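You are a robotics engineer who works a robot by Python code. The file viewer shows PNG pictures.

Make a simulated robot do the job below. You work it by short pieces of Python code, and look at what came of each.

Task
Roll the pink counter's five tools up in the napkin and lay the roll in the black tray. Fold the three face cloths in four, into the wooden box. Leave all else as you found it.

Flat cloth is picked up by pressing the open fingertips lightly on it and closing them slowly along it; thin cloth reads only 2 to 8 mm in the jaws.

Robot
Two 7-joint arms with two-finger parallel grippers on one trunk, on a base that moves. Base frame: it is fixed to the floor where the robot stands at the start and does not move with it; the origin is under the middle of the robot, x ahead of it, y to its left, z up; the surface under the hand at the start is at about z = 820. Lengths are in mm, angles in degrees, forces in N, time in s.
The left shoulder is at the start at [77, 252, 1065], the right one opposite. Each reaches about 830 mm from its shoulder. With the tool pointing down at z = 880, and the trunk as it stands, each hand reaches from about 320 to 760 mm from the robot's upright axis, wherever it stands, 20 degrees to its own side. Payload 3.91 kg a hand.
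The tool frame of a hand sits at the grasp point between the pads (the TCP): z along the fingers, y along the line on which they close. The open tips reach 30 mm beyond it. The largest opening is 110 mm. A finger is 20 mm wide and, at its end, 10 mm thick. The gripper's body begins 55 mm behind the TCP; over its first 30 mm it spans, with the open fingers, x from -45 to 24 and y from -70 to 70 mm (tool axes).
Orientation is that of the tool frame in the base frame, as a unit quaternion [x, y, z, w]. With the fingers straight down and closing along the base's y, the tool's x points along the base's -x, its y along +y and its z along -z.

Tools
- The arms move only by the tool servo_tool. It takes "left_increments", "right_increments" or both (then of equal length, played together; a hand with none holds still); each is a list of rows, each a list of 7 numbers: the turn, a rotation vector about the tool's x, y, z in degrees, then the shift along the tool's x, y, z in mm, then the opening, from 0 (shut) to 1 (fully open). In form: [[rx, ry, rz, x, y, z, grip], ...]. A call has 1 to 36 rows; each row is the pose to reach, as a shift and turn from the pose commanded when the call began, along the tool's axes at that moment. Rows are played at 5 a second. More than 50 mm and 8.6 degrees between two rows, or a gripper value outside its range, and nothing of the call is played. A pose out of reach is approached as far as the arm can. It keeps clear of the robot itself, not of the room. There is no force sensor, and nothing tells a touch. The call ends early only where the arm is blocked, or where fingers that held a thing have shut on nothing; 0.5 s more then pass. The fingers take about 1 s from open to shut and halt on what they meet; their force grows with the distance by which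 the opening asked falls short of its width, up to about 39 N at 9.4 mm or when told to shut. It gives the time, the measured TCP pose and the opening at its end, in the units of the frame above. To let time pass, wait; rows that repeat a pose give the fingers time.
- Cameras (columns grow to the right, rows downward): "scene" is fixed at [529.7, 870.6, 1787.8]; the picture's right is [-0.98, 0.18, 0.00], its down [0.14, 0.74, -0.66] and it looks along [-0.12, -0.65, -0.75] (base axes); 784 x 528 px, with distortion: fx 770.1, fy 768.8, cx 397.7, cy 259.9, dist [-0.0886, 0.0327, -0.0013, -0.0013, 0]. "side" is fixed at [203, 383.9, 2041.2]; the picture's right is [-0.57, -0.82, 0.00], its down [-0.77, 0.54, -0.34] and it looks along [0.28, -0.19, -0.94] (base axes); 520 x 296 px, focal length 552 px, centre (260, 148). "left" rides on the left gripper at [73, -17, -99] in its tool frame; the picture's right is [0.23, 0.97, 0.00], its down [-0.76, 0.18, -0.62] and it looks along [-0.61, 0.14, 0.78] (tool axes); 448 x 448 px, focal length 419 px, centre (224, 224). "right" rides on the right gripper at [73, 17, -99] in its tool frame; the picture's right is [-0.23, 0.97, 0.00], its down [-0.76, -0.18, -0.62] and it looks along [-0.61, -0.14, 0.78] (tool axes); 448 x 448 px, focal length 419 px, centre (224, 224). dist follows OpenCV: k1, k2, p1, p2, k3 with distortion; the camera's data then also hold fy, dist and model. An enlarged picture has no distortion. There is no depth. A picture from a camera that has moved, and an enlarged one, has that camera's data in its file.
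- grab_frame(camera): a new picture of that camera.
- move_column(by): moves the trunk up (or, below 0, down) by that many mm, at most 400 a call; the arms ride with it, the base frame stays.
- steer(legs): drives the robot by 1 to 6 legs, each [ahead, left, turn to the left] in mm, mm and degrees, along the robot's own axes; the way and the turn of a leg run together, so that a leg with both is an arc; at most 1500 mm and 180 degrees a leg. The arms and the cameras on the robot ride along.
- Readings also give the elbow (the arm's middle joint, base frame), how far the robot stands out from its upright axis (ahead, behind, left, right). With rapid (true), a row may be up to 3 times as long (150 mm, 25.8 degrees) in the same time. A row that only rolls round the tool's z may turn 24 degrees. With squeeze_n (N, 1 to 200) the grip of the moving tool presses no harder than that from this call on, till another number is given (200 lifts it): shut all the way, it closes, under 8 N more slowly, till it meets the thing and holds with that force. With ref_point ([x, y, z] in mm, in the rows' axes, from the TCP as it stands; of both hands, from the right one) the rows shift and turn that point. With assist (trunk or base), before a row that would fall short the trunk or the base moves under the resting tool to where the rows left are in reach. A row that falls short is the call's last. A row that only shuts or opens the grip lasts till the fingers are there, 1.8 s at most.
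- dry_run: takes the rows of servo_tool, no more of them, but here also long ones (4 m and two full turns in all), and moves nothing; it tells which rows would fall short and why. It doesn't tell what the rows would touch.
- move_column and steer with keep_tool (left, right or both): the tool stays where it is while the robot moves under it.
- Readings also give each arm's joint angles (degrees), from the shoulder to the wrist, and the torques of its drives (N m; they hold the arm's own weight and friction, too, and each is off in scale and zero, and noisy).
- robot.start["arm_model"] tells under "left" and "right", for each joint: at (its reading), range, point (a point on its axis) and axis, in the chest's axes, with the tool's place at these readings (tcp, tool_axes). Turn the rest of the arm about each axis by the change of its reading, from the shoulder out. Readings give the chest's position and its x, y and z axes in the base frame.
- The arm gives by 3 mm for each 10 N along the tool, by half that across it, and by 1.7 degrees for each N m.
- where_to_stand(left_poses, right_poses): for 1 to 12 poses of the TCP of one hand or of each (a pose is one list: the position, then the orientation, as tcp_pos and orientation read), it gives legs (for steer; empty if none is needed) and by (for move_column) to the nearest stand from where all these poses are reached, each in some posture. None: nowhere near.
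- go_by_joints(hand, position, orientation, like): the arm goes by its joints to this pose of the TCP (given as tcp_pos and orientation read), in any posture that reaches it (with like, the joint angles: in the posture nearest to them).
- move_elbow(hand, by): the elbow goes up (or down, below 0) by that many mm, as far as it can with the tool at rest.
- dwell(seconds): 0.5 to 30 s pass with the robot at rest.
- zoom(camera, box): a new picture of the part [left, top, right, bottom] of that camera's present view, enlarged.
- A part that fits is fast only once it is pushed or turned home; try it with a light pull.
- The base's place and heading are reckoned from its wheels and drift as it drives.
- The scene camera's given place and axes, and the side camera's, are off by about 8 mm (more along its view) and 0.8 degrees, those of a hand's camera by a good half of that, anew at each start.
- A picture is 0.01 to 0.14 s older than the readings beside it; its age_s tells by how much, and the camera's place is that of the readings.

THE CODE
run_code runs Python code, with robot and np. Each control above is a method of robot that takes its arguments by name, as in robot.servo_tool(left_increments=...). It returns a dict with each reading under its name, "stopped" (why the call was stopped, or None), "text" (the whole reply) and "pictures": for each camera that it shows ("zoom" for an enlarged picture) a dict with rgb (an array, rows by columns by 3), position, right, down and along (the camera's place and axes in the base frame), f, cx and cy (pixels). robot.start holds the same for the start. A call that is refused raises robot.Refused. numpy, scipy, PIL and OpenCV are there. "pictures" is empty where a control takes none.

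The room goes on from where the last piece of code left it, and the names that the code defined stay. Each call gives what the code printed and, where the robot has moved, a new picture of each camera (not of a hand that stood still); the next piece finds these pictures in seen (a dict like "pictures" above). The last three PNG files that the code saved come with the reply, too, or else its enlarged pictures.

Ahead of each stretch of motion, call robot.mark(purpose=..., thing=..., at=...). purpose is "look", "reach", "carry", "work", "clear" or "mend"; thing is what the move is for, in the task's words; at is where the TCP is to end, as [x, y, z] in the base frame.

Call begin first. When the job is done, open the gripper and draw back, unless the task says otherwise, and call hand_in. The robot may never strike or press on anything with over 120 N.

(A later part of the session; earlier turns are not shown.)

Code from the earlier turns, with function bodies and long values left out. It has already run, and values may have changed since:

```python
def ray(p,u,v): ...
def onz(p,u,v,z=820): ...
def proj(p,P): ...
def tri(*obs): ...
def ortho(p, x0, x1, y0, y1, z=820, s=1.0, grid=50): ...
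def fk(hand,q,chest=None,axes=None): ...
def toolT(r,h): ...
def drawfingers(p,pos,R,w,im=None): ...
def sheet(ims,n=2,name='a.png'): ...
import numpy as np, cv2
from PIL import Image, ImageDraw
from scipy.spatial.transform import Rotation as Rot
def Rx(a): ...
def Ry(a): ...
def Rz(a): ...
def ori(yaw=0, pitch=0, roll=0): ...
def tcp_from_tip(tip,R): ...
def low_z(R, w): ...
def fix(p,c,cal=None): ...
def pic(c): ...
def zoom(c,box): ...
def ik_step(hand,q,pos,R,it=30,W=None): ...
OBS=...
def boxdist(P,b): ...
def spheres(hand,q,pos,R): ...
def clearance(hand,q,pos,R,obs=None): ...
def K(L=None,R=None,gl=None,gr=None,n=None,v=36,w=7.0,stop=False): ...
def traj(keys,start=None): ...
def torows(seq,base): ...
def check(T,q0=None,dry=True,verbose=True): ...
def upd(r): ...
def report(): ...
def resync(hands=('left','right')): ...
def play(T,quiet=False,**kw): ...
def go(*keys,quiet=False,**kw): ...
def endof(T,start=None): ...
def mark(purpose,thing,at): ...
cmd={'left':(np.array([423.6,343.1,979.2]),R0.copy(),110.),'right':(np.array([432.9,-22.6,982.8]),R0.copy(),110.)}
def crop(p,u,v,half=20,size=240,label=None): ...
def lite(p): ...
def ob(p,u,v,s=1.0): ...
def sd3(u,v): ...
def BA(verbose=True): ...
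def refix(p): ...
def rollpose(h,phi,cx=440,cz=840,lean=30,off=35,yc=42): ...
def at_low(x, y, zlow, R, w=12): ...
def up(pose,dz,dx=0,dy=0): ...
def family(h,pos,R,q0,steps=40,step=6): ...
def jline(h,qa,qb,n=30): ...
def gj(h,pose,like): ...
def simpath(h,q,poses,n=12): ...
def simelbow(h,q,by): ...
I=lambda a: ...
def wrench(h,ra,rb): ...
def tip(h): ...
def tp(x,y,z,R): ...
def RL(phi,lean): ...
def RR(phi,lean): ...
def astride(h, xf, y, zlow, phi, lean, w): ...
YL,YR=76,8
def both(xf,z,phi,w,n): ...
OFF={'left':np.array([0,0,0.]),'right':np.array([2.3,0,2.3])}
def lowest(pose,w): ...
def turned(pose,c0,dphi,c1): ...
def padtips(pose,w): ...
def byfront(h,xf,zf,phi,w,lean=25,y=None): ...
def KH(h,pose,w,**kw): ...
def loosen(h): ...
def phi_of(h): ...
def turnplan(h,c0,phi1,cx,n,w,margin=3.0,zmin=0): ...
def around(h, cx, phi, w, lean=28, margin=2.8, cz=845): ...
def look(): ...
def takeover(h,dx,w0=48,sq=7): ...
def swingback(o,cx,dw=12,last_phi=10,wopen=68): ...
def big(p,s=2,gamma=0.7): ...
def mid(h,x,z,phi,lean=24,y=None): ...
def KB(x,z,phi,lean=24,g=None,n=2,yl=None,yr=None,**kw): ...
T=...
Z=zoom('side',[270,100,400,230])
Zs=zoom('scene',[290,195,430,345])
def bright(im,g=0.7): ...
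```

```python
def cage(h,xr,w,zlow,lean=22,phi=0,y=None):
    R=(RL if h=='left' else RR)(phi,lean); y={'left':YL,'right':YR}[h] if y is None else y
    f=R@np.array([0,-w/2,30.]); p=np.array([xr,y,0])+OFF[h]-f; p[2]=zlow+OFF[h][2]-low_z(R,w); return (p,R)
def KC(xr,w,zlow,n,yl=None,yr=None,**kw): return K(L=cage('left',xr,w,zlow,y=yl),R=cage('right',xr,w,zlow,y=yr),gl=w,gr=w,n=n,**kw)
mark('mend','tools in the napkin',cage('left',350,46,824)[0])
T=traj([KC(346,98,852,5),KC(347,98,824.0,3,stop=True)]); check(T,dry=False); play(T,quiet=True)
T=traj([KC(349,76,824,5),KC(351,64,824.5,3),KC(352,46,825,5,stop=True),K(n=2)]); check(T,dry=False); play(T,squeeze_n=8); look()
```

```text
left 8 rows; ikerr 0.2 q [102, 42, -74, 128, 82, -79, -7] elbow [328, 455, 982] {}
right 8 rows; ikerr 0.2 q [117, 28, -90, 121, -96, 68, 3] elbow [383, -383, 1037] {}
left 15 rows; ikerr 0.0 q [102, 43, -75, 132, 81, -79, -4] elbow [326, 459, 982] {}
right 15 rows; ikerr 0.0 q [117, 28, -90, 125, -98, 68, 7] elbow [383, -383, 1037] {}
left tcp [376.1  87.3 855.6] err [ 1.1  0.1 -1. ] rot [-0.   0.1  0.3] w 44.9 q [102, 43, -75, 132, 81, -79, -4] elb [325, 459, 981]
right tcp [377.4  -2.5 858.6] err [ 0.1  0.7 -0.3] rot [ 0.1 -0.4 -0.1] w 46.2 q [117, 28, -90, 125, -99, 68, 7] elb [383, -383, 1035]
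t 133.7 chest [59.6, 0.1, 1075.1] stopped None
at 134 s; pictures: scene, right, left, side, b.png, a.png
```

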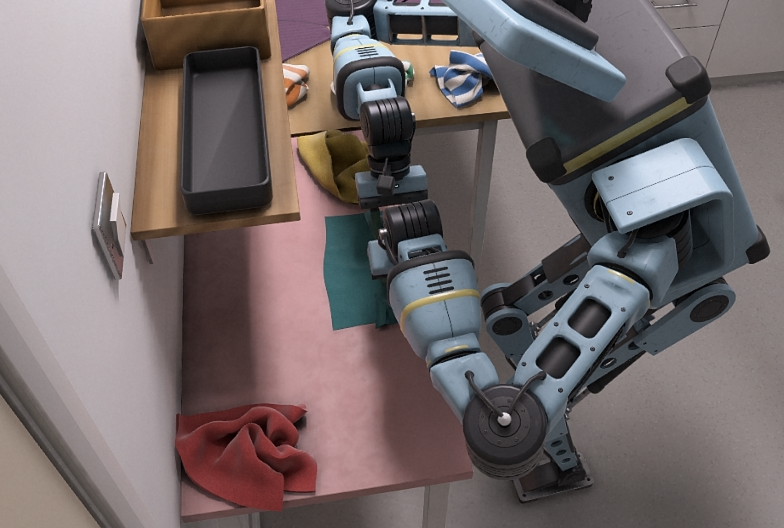

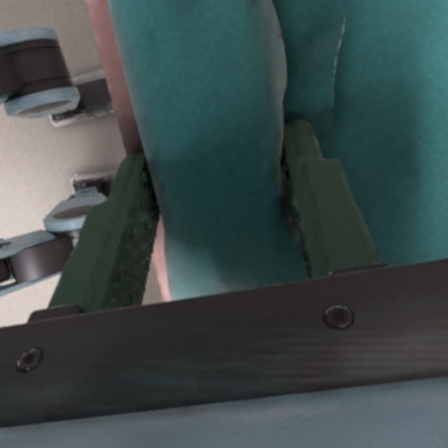

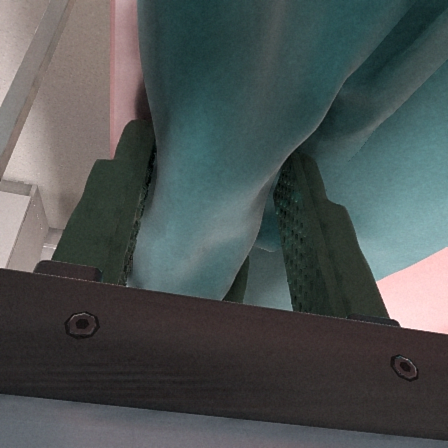

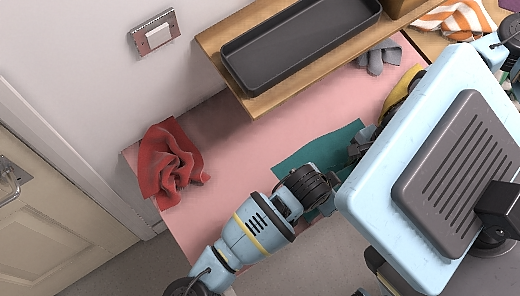

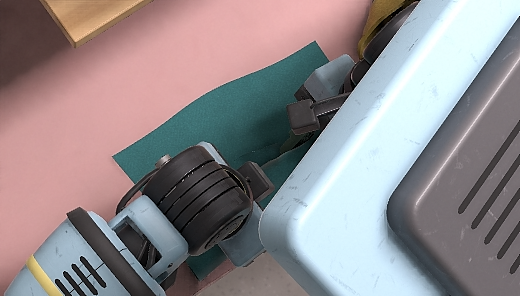

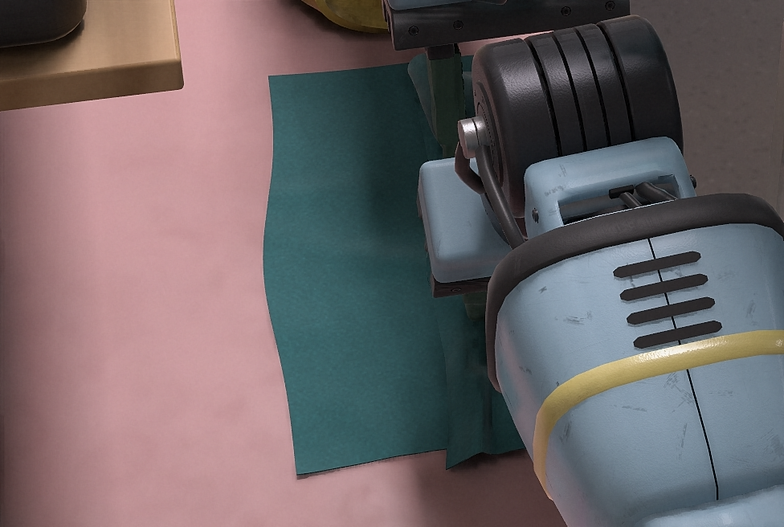

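```python
YL2,YR2=132,-48
mark('reach','napkin tail',mid('left',485,822,0,12,YL2)[0])
T=traj([KC(349,53,826,2),KC(347,57,850,3,yl=YL+10,yr=YR-10),KB(395,872,-2,20,g=45,n=3,yl=YL+32,yr=YR-32),KB(455,856,-8,14,g=28,n=3,yl=YL2,yr=YR2),
        K(L=mid('left',484,835,-5,12,YL2),R=mid('right',474,835,-5,12,YR2),gl=26,gr=26,n=3)])
check(T,dry=False); play(T); look()
sheet([bright(ortho(pic('left'),400,520,60,190,z=821,s=4,grid=10)),bright(ortho(pic('right'),400,520,-110,20,z=823,s=4,grid=10))],2,'c.png')
```

```text
left 14 rows; ikerr 0.2 q [108, 42, -75, 115, 82, -86, -20] elbow [336, 455, 1006] {'shelf': (20, 'wrist', 13)}
right 14 rows; ikerr 0.2 q [121, 30, -91, 111, -94, 76, -9] elbow [380, -392, 1060] {'shelf': (25, 'wrist', 13), 'box': (50, 'fore', 13)}
left tcp [482.2 138.3 862.7] err [ 0.8  0.1 -1.5] rot [ 0.1 -0.   0.4] w 27.9 q [108, 42, -75, 115, 81, -86, -20] elb [336, 454, 1005]
right tcp [473.5 -53.8 866. ] err [-0.2  0.4 -0.5] rot [-0.1 -0.  -0. ] w 27.2 q [121, 30, -91, 111, -94, 76, -9] elb [380, -392, 1059]
t 137.2 chest [59.5, 0.2, 1075.2] stopped None
at 137 s; pictures: scene, right, left, side, b.png, a.png, c.png
```

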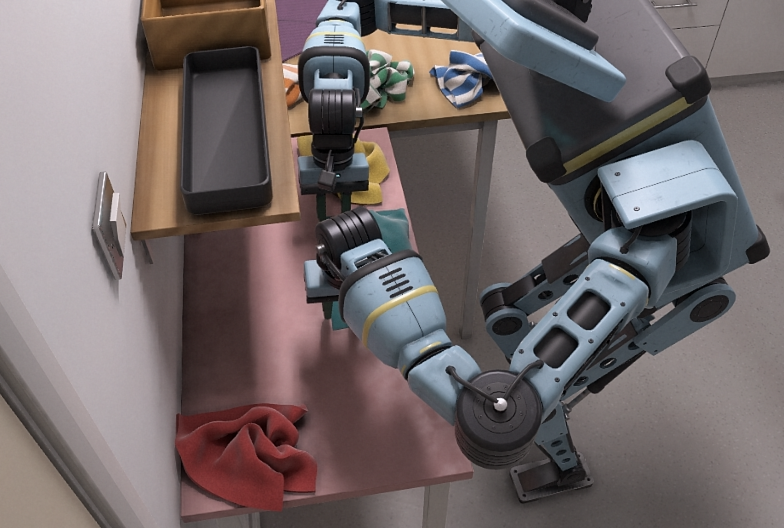

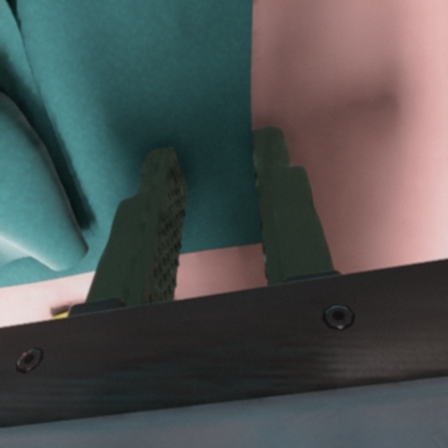

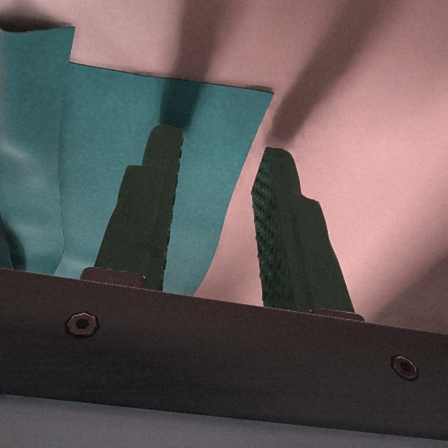

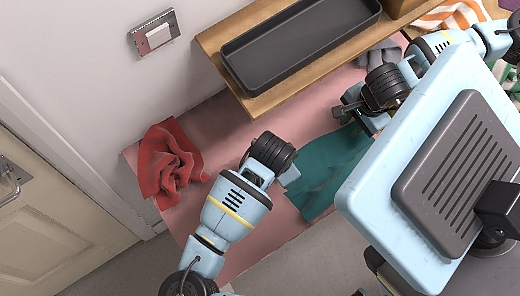

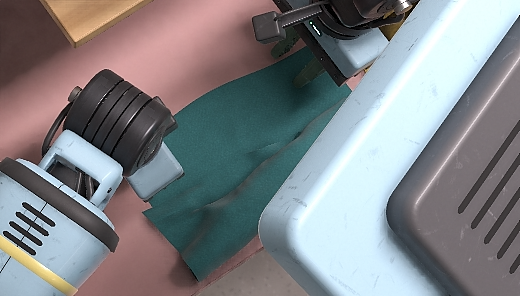

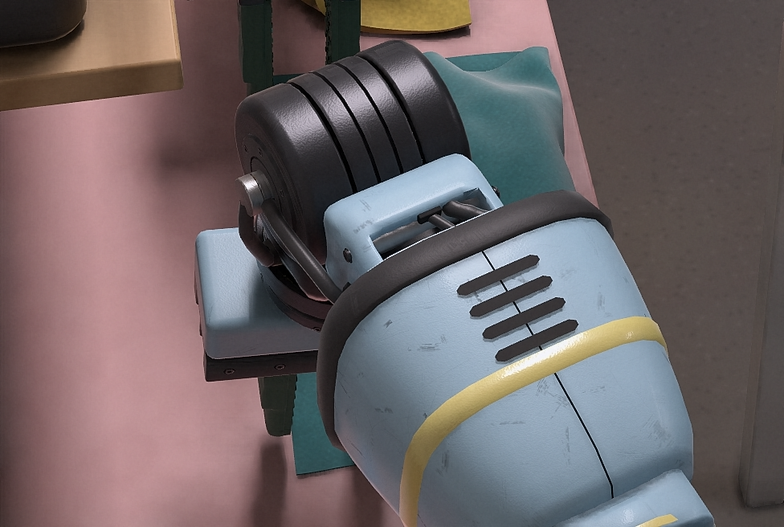

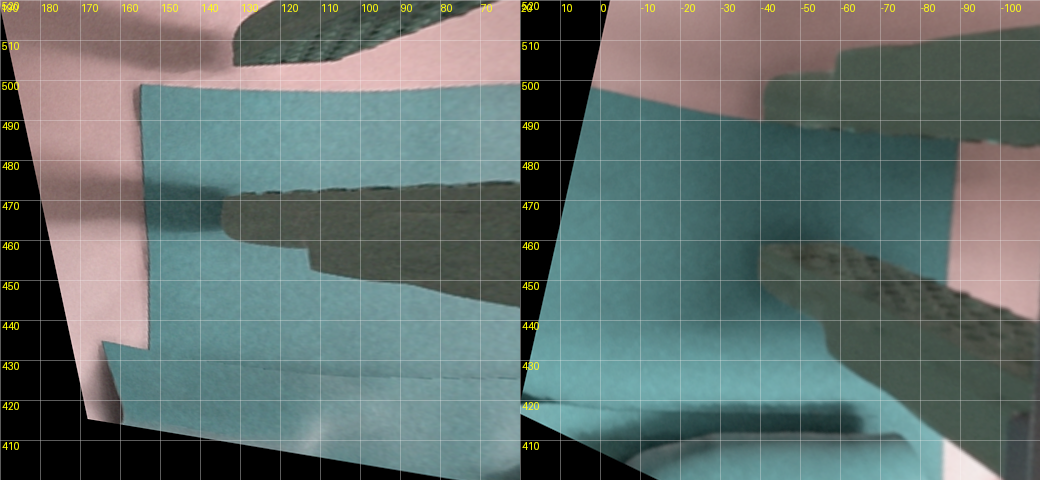

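```python
pl=at_low(480.5,130,819.6,RL(0,11),26); pr=at_low(472,-50,821.6,RR(0,11),26)
T=traj([K(L=up(pl,4),R=up(pr,4),gl=26,gr=26,n=2),K(L=pl,R=pr,n=2,stop=True)]); check(T,dry=False); play(T)
go(K(L=up(pl,0.4,3),R=up(pr,0.4,3),gl=0,gr=0,n=7,stop=True),K(n=2),squeeze_n=25)
sheet([big(zoom(h,[110,40,350,280]),1.3) for h in('left','right')],2,'a.png')
```

```text
left 4 rows; ikerr 0.1 q [107, 40, -76, 111, 85, -87, -21] elbow [342, 445, 1001] {'shelf': (12, 'wrist', 1)}
right 4 rows; ikerr 0.2 q [120, 29, -91, 107, -91, 77, -12] elbow [382, -387, 1051] {'shelf': (17, 'wrist', 1), 'box': (44, 'fore', 1)}
left tcp [481.4 135.8 852.3] err [0.9 0.1 1.3] rot [ 0.2 -0.   0.4] w 24.8 q [107, 40, -76, 111, 85, -88, -21] elb [342, 444, 1001]
right tcp [472.4 -55.1 855. ] err [0.4 0.6 2. ] rot [ 0.1 -0.4 -0. ] w 26.2 q [120, 29, -91, 108, -91, 77, -12] elb [382, -387, 1051]
t 138.6 chest [59.0, 0.1, 1075.2] stopped None
left tcp [484.2 135.7 852.3] err [ 0.7 -0.   0.9] rot [ 0.1  0.  -0. ] w 1.7 q [107, 40, -76, 110, 85, -88, -22] elb [343, 443, 1001]
right tcp [474.9 -55.2 855.3] err [-0.1  0.5  1.9] rot [-0.  -0.4 -0.2] w 1.7 q [120, 29, -91, 107, -91, 78, -12] elb [382, -386, 1051]
t 151.1 chest [59.1, 0.2, 1075.2] stopped None
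at 151 s; pictures: scene, right, left, side, a.png
```

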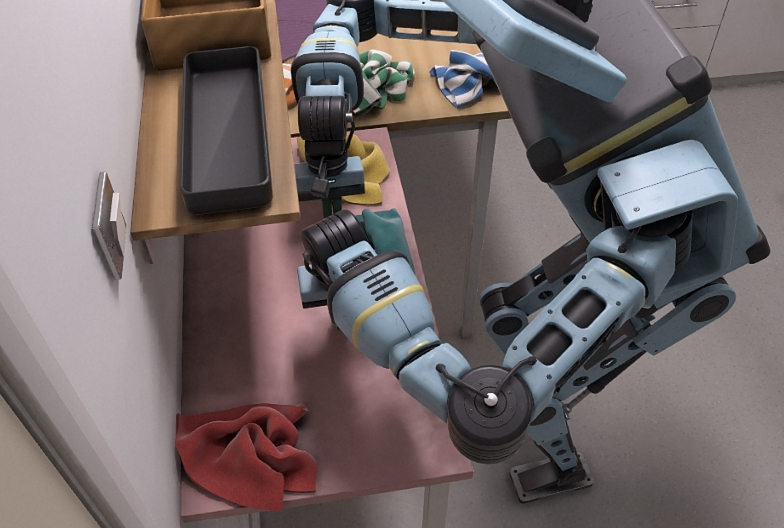

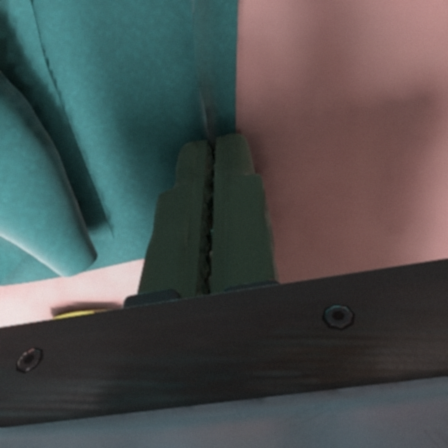

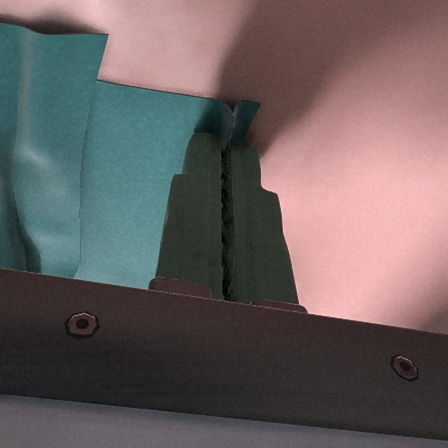

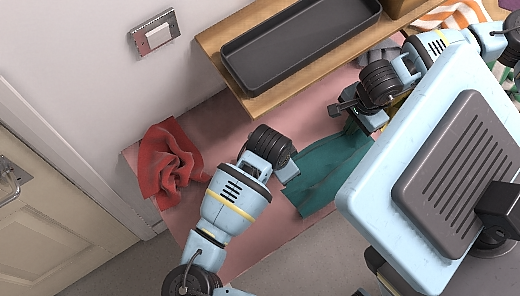

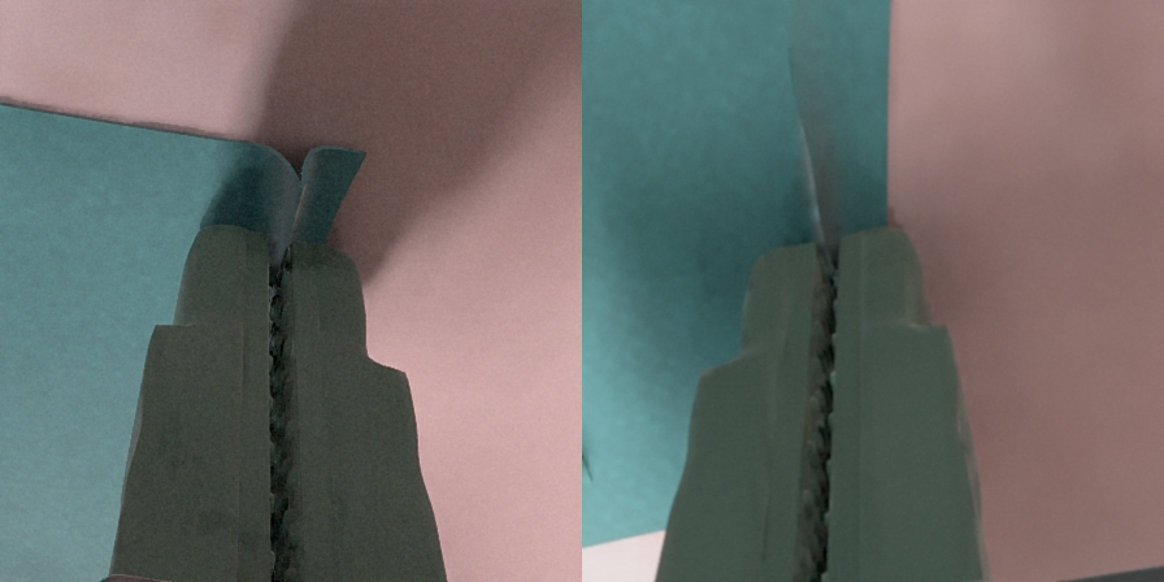

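```python
def KT(x,z,phi,lean,n,**kw): return K(L=mid('left',x,z,phi,lean,130),R=mid('right',x-9,z,phi,lean,-50),n=n,**kw)
mark('work','napkin tail',mid('left',520,930,-45,12,130)[0])
T=traj([KT(494,827,-8,12,2),KT(545,830,-25,12,4),KT(605,831,-42,12,4,stop=True),KT(592,861,-44,12,3),KT(560,884,-45,12,3)])
check(T); play(T); 
def look2(sb=[240,195,400,345],db=[240,80,390,220]):
    big(zoom('side',db),1.5).save('b.png'); big(zoom('scene',sb),1.0).save('a.png')
look2()
```

```text
left 16 rows; ikerr 0.2 q [106, 46, -77, 127, 40, -76, -13] elbow [321, 470, 1001] {'shelf': (18, 'wrist', 0), 'counter': (22, 'body', 9)}
right 16 rows; ikerr 0.2 q [123, 32, -96, 122, -138, 75, 4] elbow [374, -402, 1067] {'shelf': (22, 'wrist', 0), 'counter': (25, 'body', 9), 'box': (48, 'fore', 0)}
dry: every row is in reach
left tcp [539.6 136.4 903.7] err [ 0.3  0.2 -1. ] rot [0.2 0.2 0.1] w 1.7 q [106, 46, -78, 126, 40, -76, -13] elb [322, 470, 1002]
right tcp [532.5 -56.  906.9] err [-0.1  0.2 -0.1] rot [-0.  -0.3 -0.1] w 1.7 q [124, 32, -97, 123, -139, 75, 5] elb [375, -401, 1068]
t 154.8 chest [59.5, 0.1, 1075.5] stopped None
at 155 s; pictures: scene, right, left, side, b.png, a.png
```

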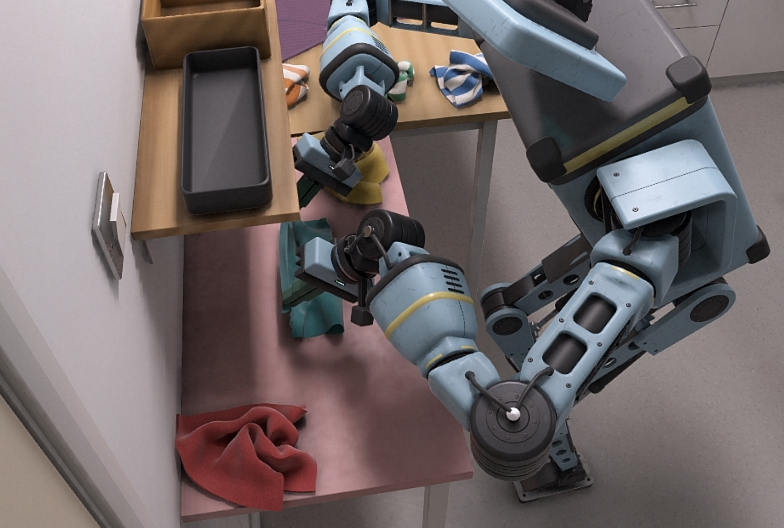

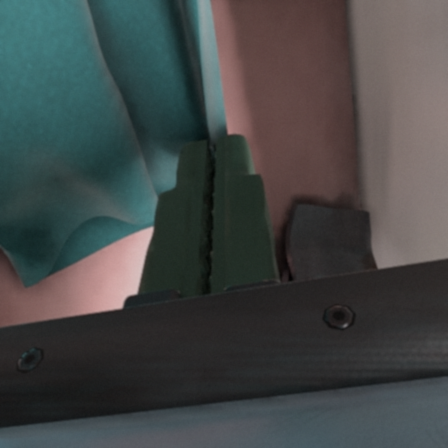

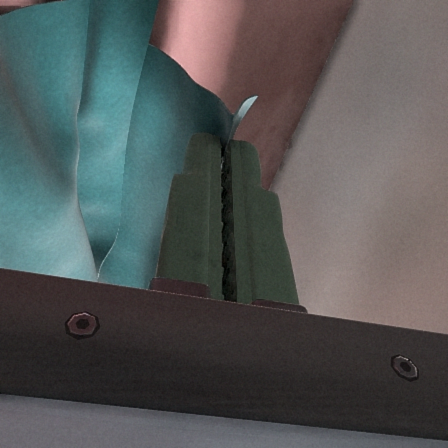

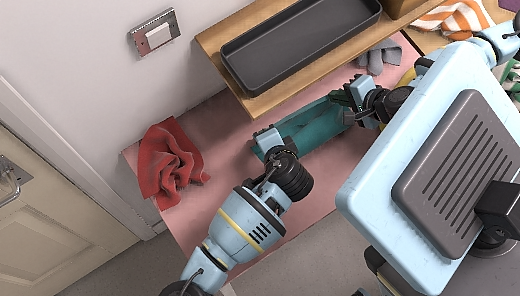

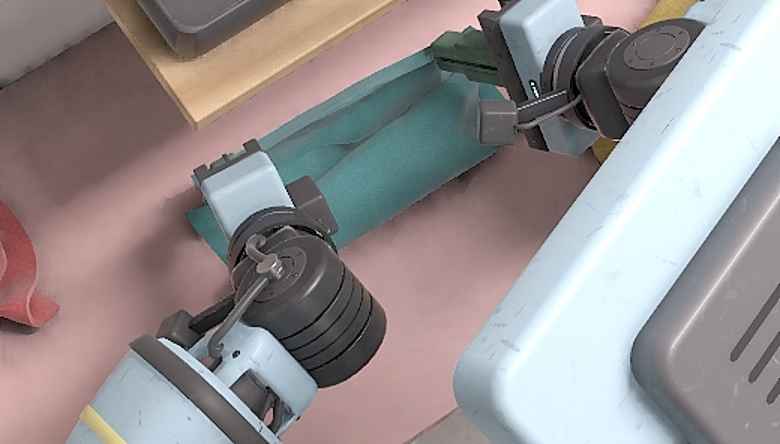

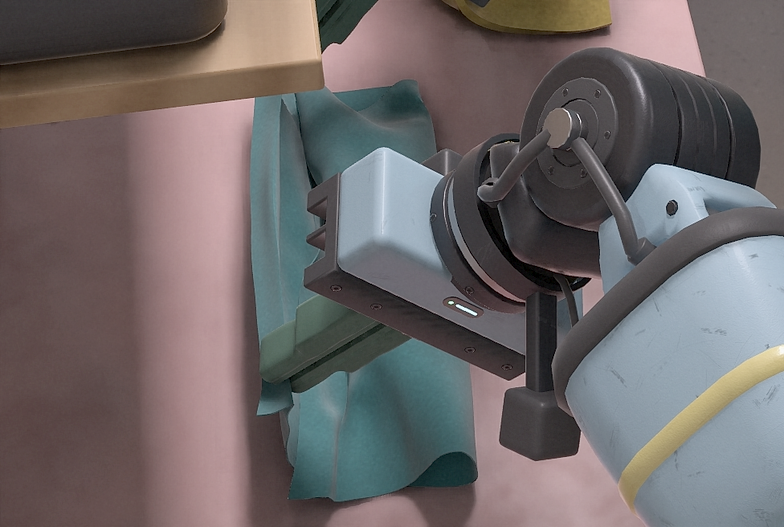

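```python
T=traj([KT(541,910,-45,12,4),KT(520,936,-45,12,4)])
check(T,dry=False); play(T); look2()
```

```text
left 8 rows; ikerr 0.2 q [112, 47, -74, 135, 48, -84, -10] elbow [323, 475, 1029] {'shelf': (39, 'body', 6)}
right 8 rows; ikerr 0.2 q [129, 32, -92, 130, -130, 82, 7] elbow [372, -404, 1101] {'shelf': (43, 'body', 7)}
left tcp [500.2 136.1 956.2] err [ 0.9 -0.1 -0.5] rot [0.2 0.2 0. ] w 1.7 q [112, 46, -73, 134, 48, -84, -10] elb [324, 474, 1027]
right tcp [492.7 -56.1 959. ] err [ 0.1  0.1 -0. ] rot [ 0.1 -0.1 -0.1] w 1.7 q [129, 32, -92, 130, -130, 82, 8] elb [372, -403, 1101]
t 156.9 chest [59.4, 0.1, 1075.4] stopped None
at 157 s; pictures: scene, right, left, side, b.png, a.png
```

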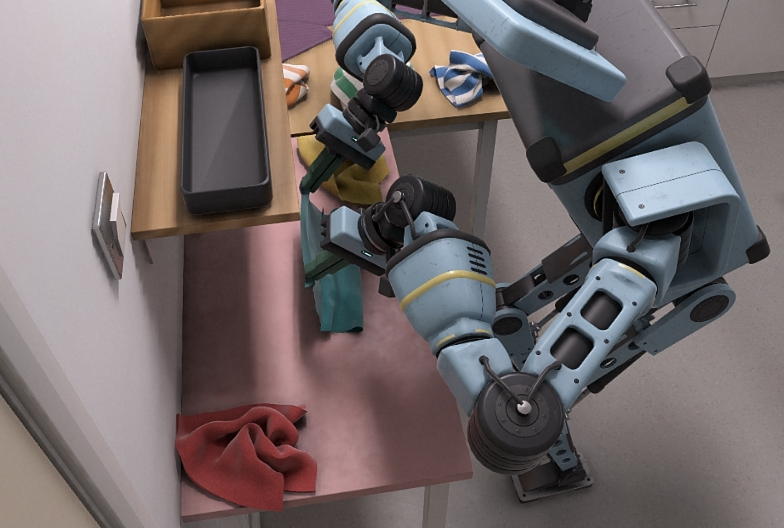

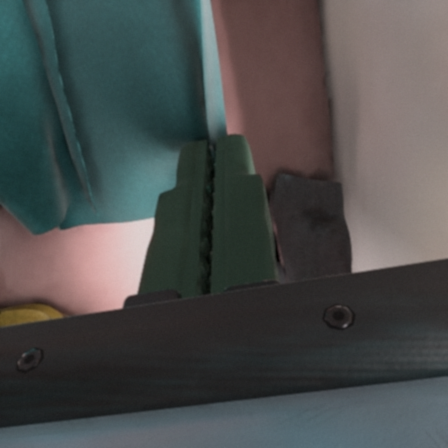

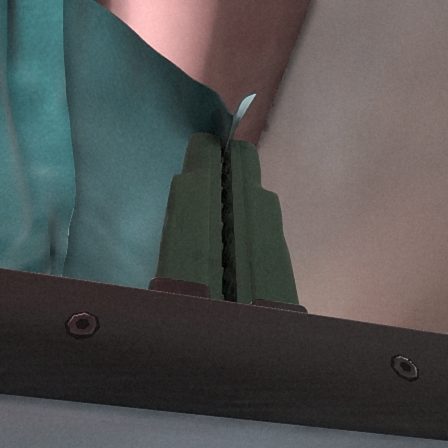

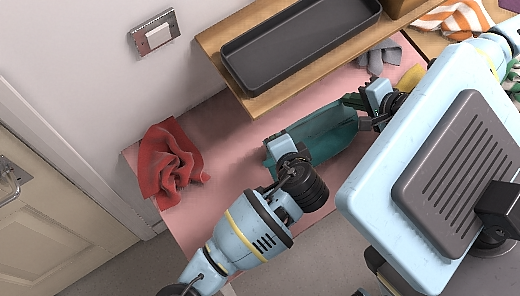

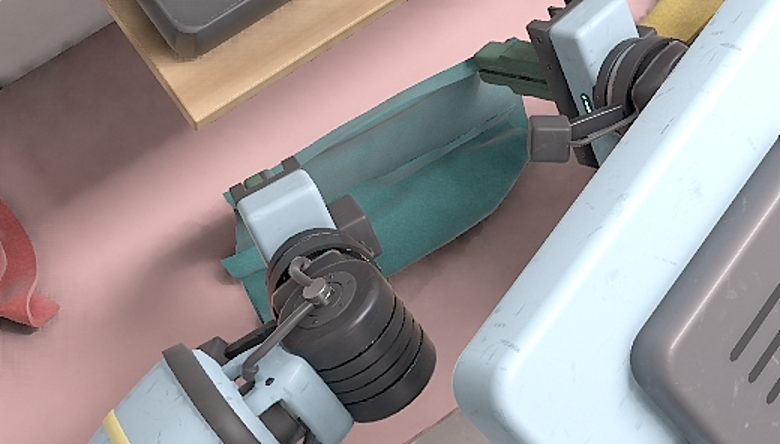

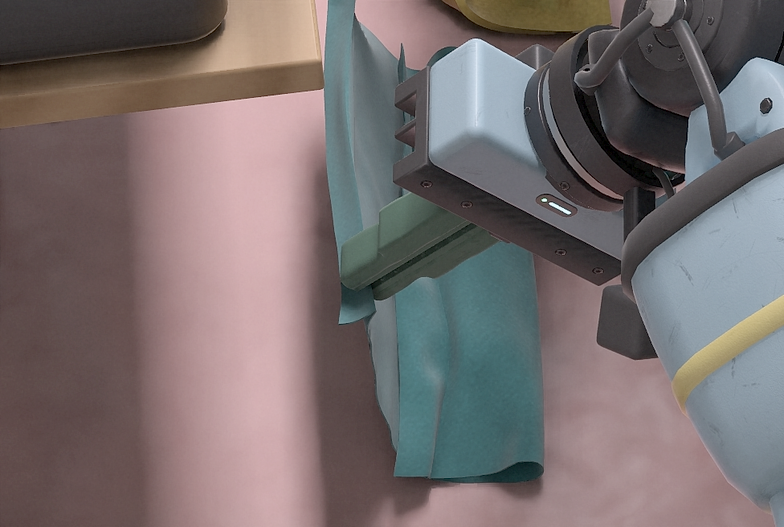

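```python
T=traj([KT(484,935,-38,12,3),KT(447,918,-28,12,3),KT(420,889,-20,12,3),KT(410,858,-16,12,3),KT(410,830,-14,12,3)])
check(T); play(T); look2([280,195,430,345],[260,100,400,230])
```

```text
left 15 rows; ikerr 0.2 q [103, 47, -75, 137, 69, -87, -5] elbow [312, 477, 992] {'shelf': (44, 'body', 0)}
right 15 rows; ikerr 0.2 q [120, 32, -93, 132, -110, 79, 10] elbow [374, -403, 1051] {'shelf': (46, 'body', 0)}
dry: every row is in reach
left tcp [403.7 136.  857.8] err [ 0.8 -0.2 -0.7] rot [0.2 0.1 0. ] w 1.7 q [103, 47, -75, 136, 68, -87, -5] elb [313, 476, 991]
right tcp [396.8 -55.4 860. ] err [ 0.6  0.8 -0.8] rot [ 0.1 -0.2 -0.1] w 1.7 q [119, 32, -92, 132, -110, 80, 10] elb [374, -403, 1048]
t 160.7 chest [59.6, 0.1, 1075.4] stopped None
at 161 s; pictures: scene, right, left, side, b.png, a.png
```

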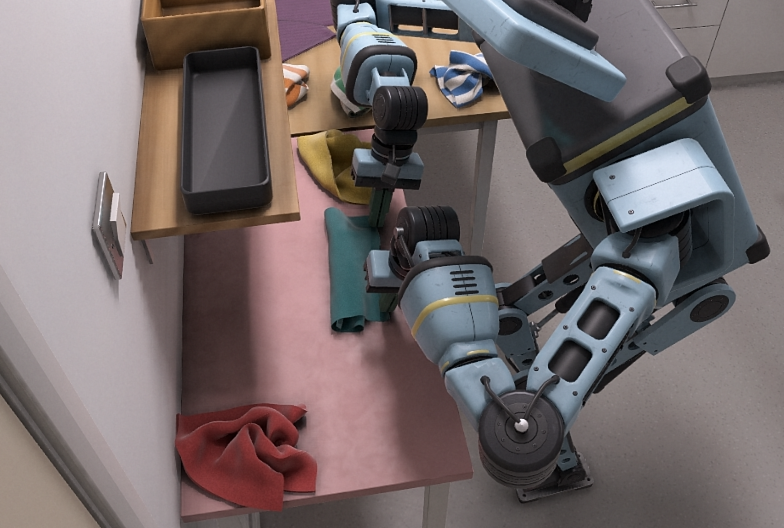

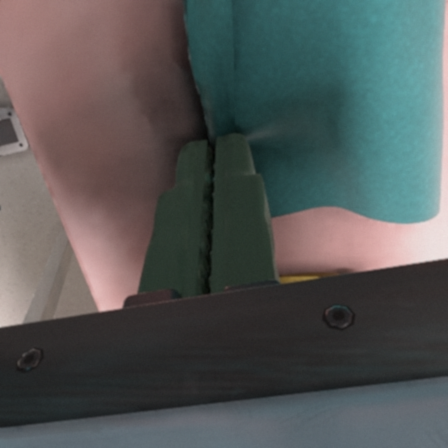

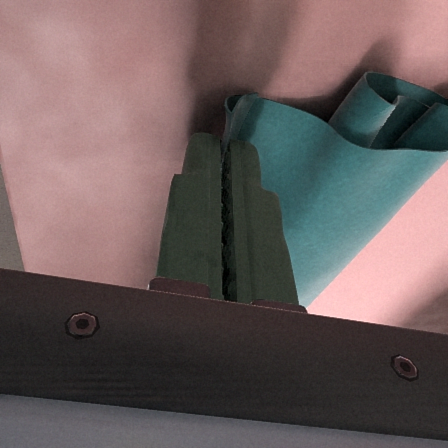

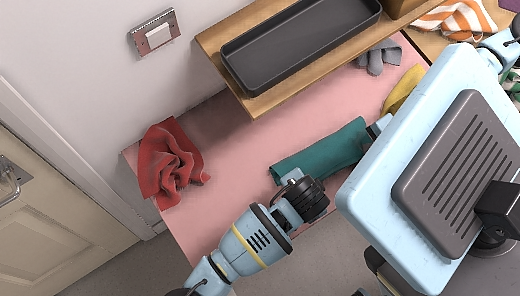

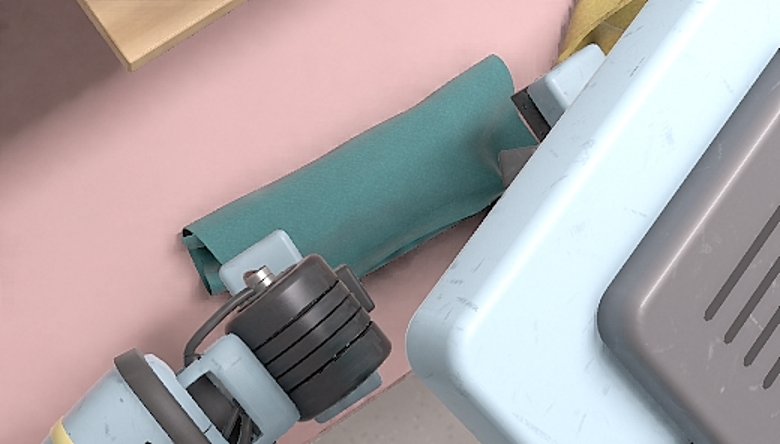

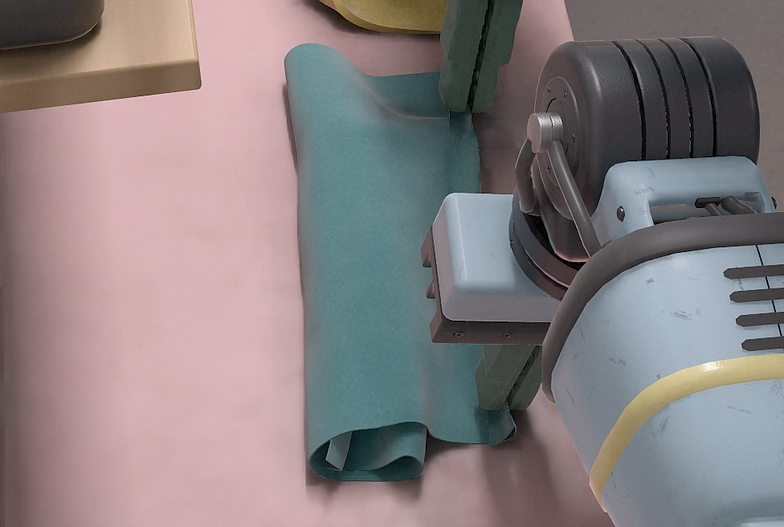

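```python
Zs=zoom('scene',[120,0,320,250]); Zd=zoom('side',[185,0,445,130])
sheet([bright(ortho(Zs,500,760,-260,200,z=1150,s=1.9,grid=20)),bright(ortho(Zd,500,760,-260,200,z=1150,s=1.9,grid=20)),bright(ortho(Zs,500,760,-260,200,z=1106,s=1.9,grid=20)),bright(ortho(Zd,500,760,-260,200,z=1106,s=1.9,grid=20))],2,'a.png')
q=lambda R:[float(a) for a in Rot.from_matrix(R).as_quat()]
def P7(pose): return [float(a) for a in pose[0]]+q(pose[1])
for phi in(-10,-20,-30):
    print(phi,robot.where_to_stand(left_poses=[P7(mid('left',640,1118,phi,10,0)),P7(mid('left',680,1190,phi,10,0)),P7(mid('left',430,1150,phi,10,20))])['text'])
```

```text
-10 legs: [[75.0, 0.0, 0.0], [0.0, 0.0, -30.0]]
by: 100.0
-20 legs: [[75.0, 0.0, 0.0], [0.0, 0.0, -15.0]]
by: 100.0
-30 legs: [[75.0, 0.0, 0.0]]
by: 100.0
at 161 s; pictures: scene, side, a.png
```

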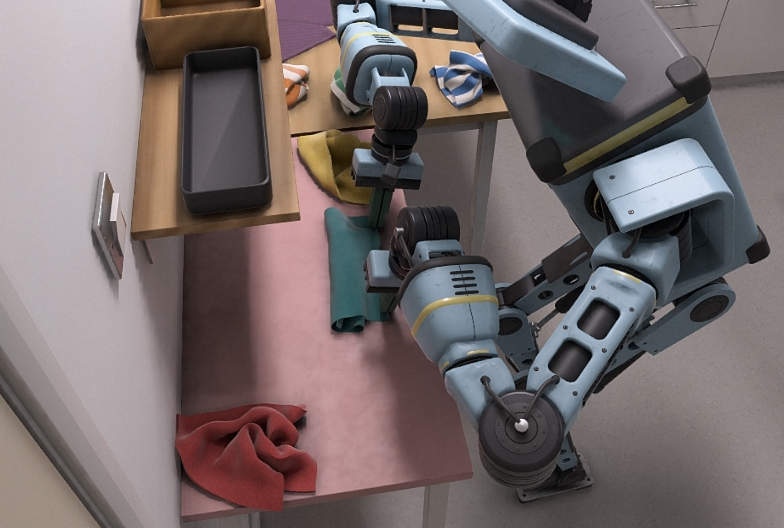

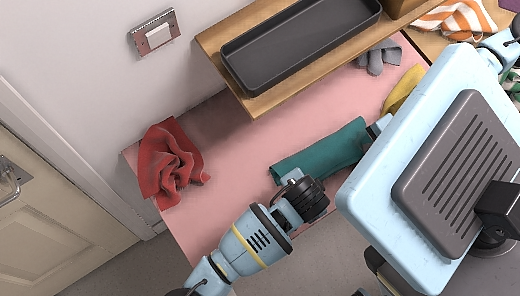

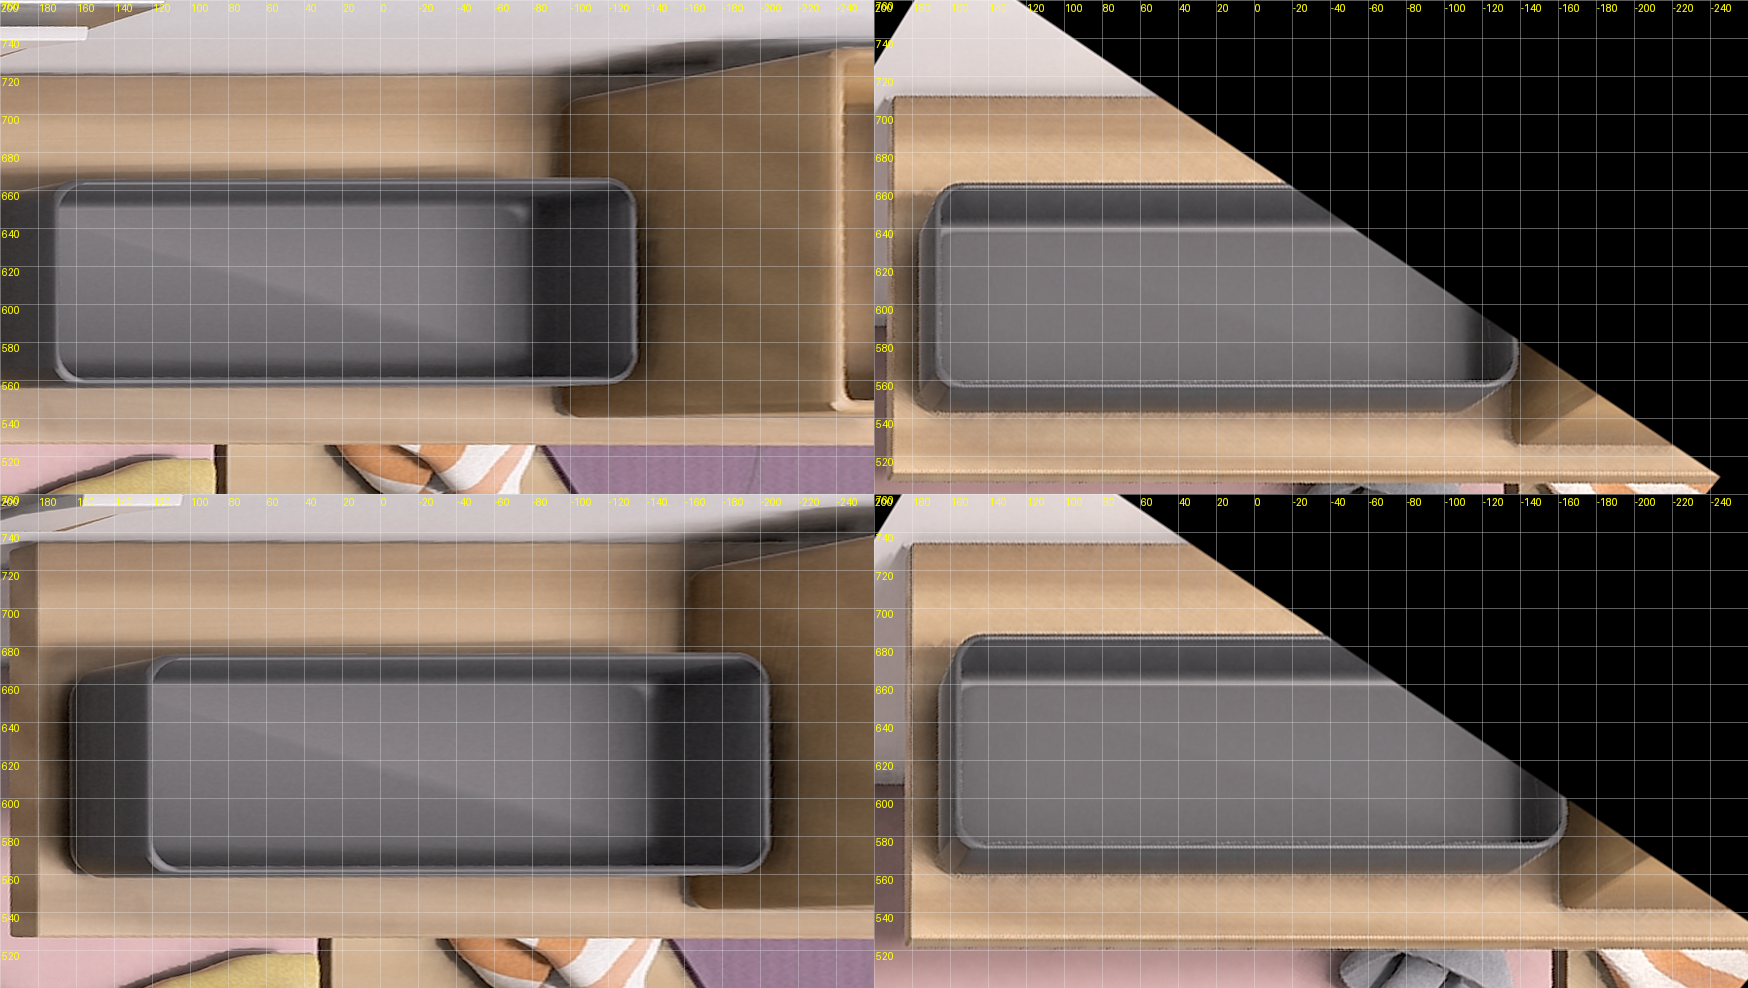

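```python
OBS['tray']=([557,-141,1105],[668,168,1148]); OBS['box']=([540,-345,1105],[727,-159,1196])
def dry(h,poses,g=30):
    return robot.dry_run(**{h+'_increments':torows([(p,R,g) for p,R in poses],cmd[h])})['text']
for phi,lean in((-10,12),(-15,20),(-20,12),(-20,25),(-25,25)):
    ps=[mid('left',450,830,0,lean,41),mid('left',400,950,phi,lean,41),mid('left',430,1230,phi-10,lean,20),mid('left',665,1215,phi-10,lean,14),mid('left',655,1165,phi-5,lean,14),mid('left',622,1118,phi,lean,14)]
    print(phi,lean,dry('left',ps))
```

```text
-10 12 left hand would fall short: row 3, 4 (row 3: the arm would meet the robot's body; short by 142.0 mm and 5.0 degrees; another posture of the arm reaches the last pose; with assist the robot looks for a place from which the rows are in reach)
-15 20 left hand would fall short: row 3, 4 (row 3: the arm would meet the robot's body; short by 133.0 mm and 4.0 degrees; another posture of the arm reaches the last pose; with assist the robot looks for a place from which the rows are in reach)
-20 12 left hand would fall short: row 3, 4 (row 3: the arm would meet the robot's body; short by 156.0 mm and 6.0 degrees; another posture of the arm reaches the last pose; with assist the robot looks for a place from which the rows are in reach)
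-20 25 left hand would fall short: row 3, 4 (row 3: the arm would meet the robot's body; short by 125.0 mm and 4.0 degrees; another posture of the arm reaches the last pose; with assist the robot looks for a place from which the rows are in reach)
-25 25 left hand would fall short: row 3, 4 (row 3: the arm would meet the robot's body; short by 128.0 mm and 4.0 degrees; another posture of the arm reaches the last pose; with assist the robot looks for a place from which the rows are in reach)
at 161 s; pictures: scene, side
```

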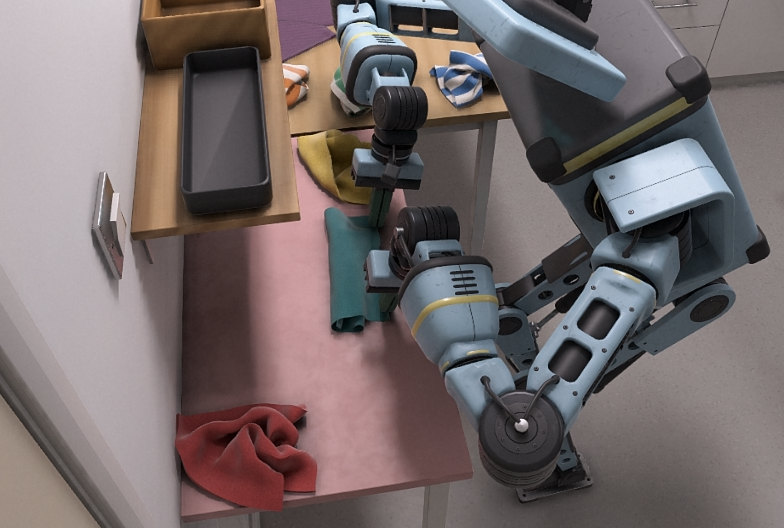

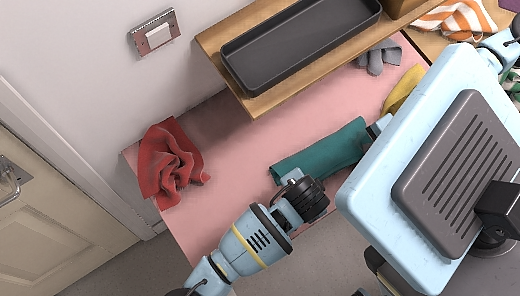

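```python
Rw=ori(-90,-12); wait_R=(tcp_from_tip([405,-175,915],Rw),Rw)
gr_=cage('left',435,68,823.8,lean=10,y=41)
mark('reach','napkin roll',gr_[0])
T=traj([K(L=up(cmd['left'],-2,-3),R=up(cmd['right'],-2,-3),gl=14,gr=14,n=2),K(L=up(cmd['left'],-1,-9),R=up(cmd['right'],-1,-9),gl=22,gr=22,n=1),
        K(L=mid('left',410,862,-10,12,120),R=mid('right',398,866,-10,14,-70),gl=50,n=3),
        K(L=mid('left',458,864,-6,11,52),R=wait_R,gl=68,gr=30,n=4),K(L=up(gr_,14,-1),n=2)])
check(T,dry=False); play(T); look2([280,195,430,345],[260,100,400,230])
```

```text
left 12 rows; ikerr 0.0 q [108, 26, -75, 107, 82, -92, -11] elbow [382, 370, 998] {'shelf': (14, 'wrist', 11), 'tray': (51, 'wrist', 11)}
right 12 rows; ikerr 0.2 q [126, 54, -82, 128, -78, 86, -16] elbow [294, -505, 1085] {}
left tcp [469.5  46.7 867.5] err [ 1.5  0.5 -1.6] rot [0.2 0.3 0.2] w 67.7 q [108, 26, -75, 107, 82, -92, -11] elb [382, 369, 997]
right tcp [ 404.2 -180.3  943.7] err [-0.8  0.9 -0.6] rot [ 0.1 -0.2 -0. ] w 30.6 q [125, 54, -81, 128, -78, 86, -15] elb [294, -505, 1082]
t 163.6 chest [59.4, 0.2, 1075.6] stopped None
at 164 s; pictures: scene, right, left, side, b.png, a.png
```

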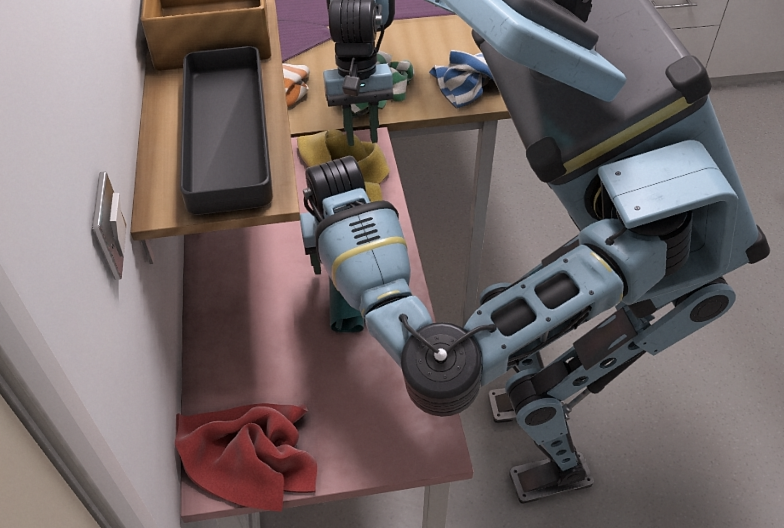

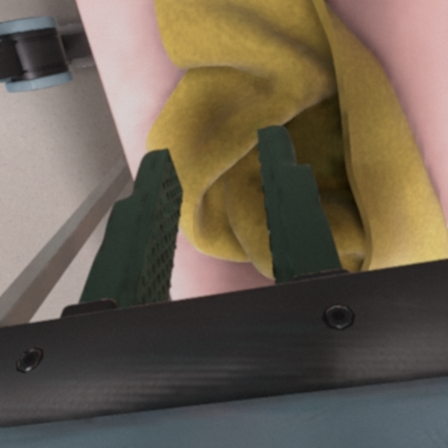

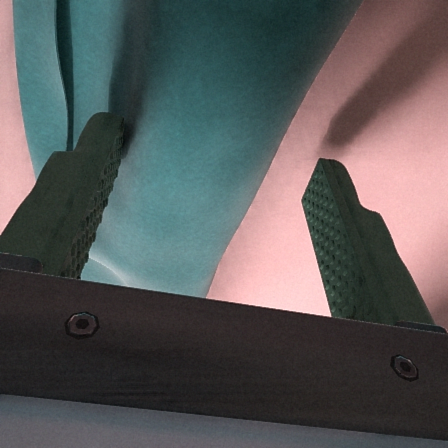

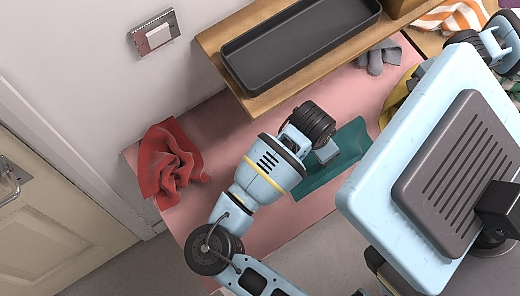

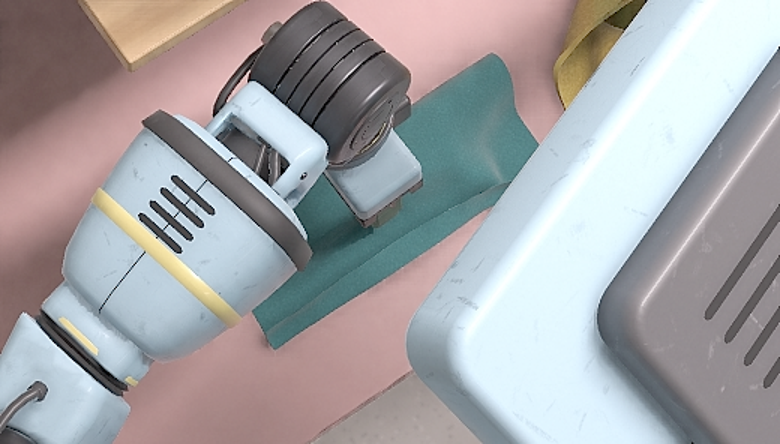

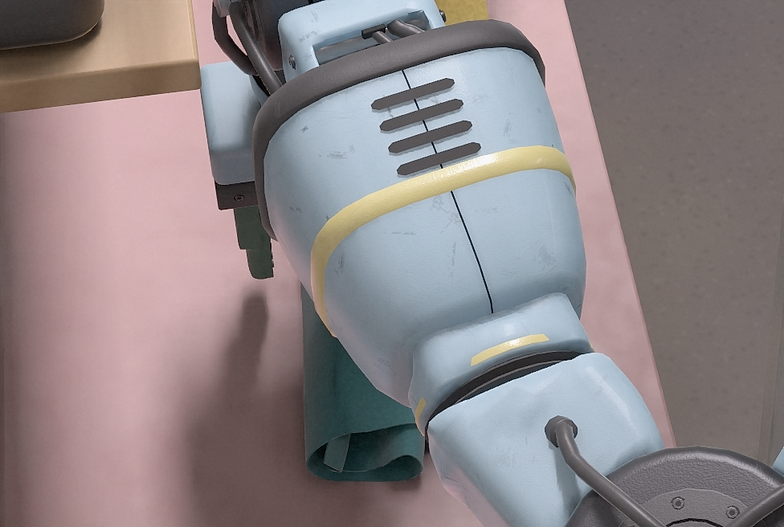

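```python
gr_=cage('left',428,68,824.3,lean=10,y=41)
go(K(L=up(gr_,9),n=1),K(L=gr_,n=2,stop=True),K(gl=40,n=6),K(gl=0,n=1),K(n=2),squeeze_n=7)
look2([280,195,430,345],[260,100,400,230])
```

```text
left tcp [463.5  46.5 854.5] err [ 1.5  0.3 -1.1] rot [0.1 0.2 0.2] w 41.5 q [107, 26, -76, 108, 81, -91, -10] elb [379, 371, 989]
right tcp [ 404.2 -180.2  943.7] err [-0.8  1.  -0.6] rot [ 0.1 -0.2 -0. ] w 30.6 q [125, 54, -81, 128, -78, 86, -15] elb [294, -505, 1082]
t 167.7 chest [59.5, 0.1, 1075.6] stopped None
at 168 s; pictures: scene, left, side, b.png, a.png
```

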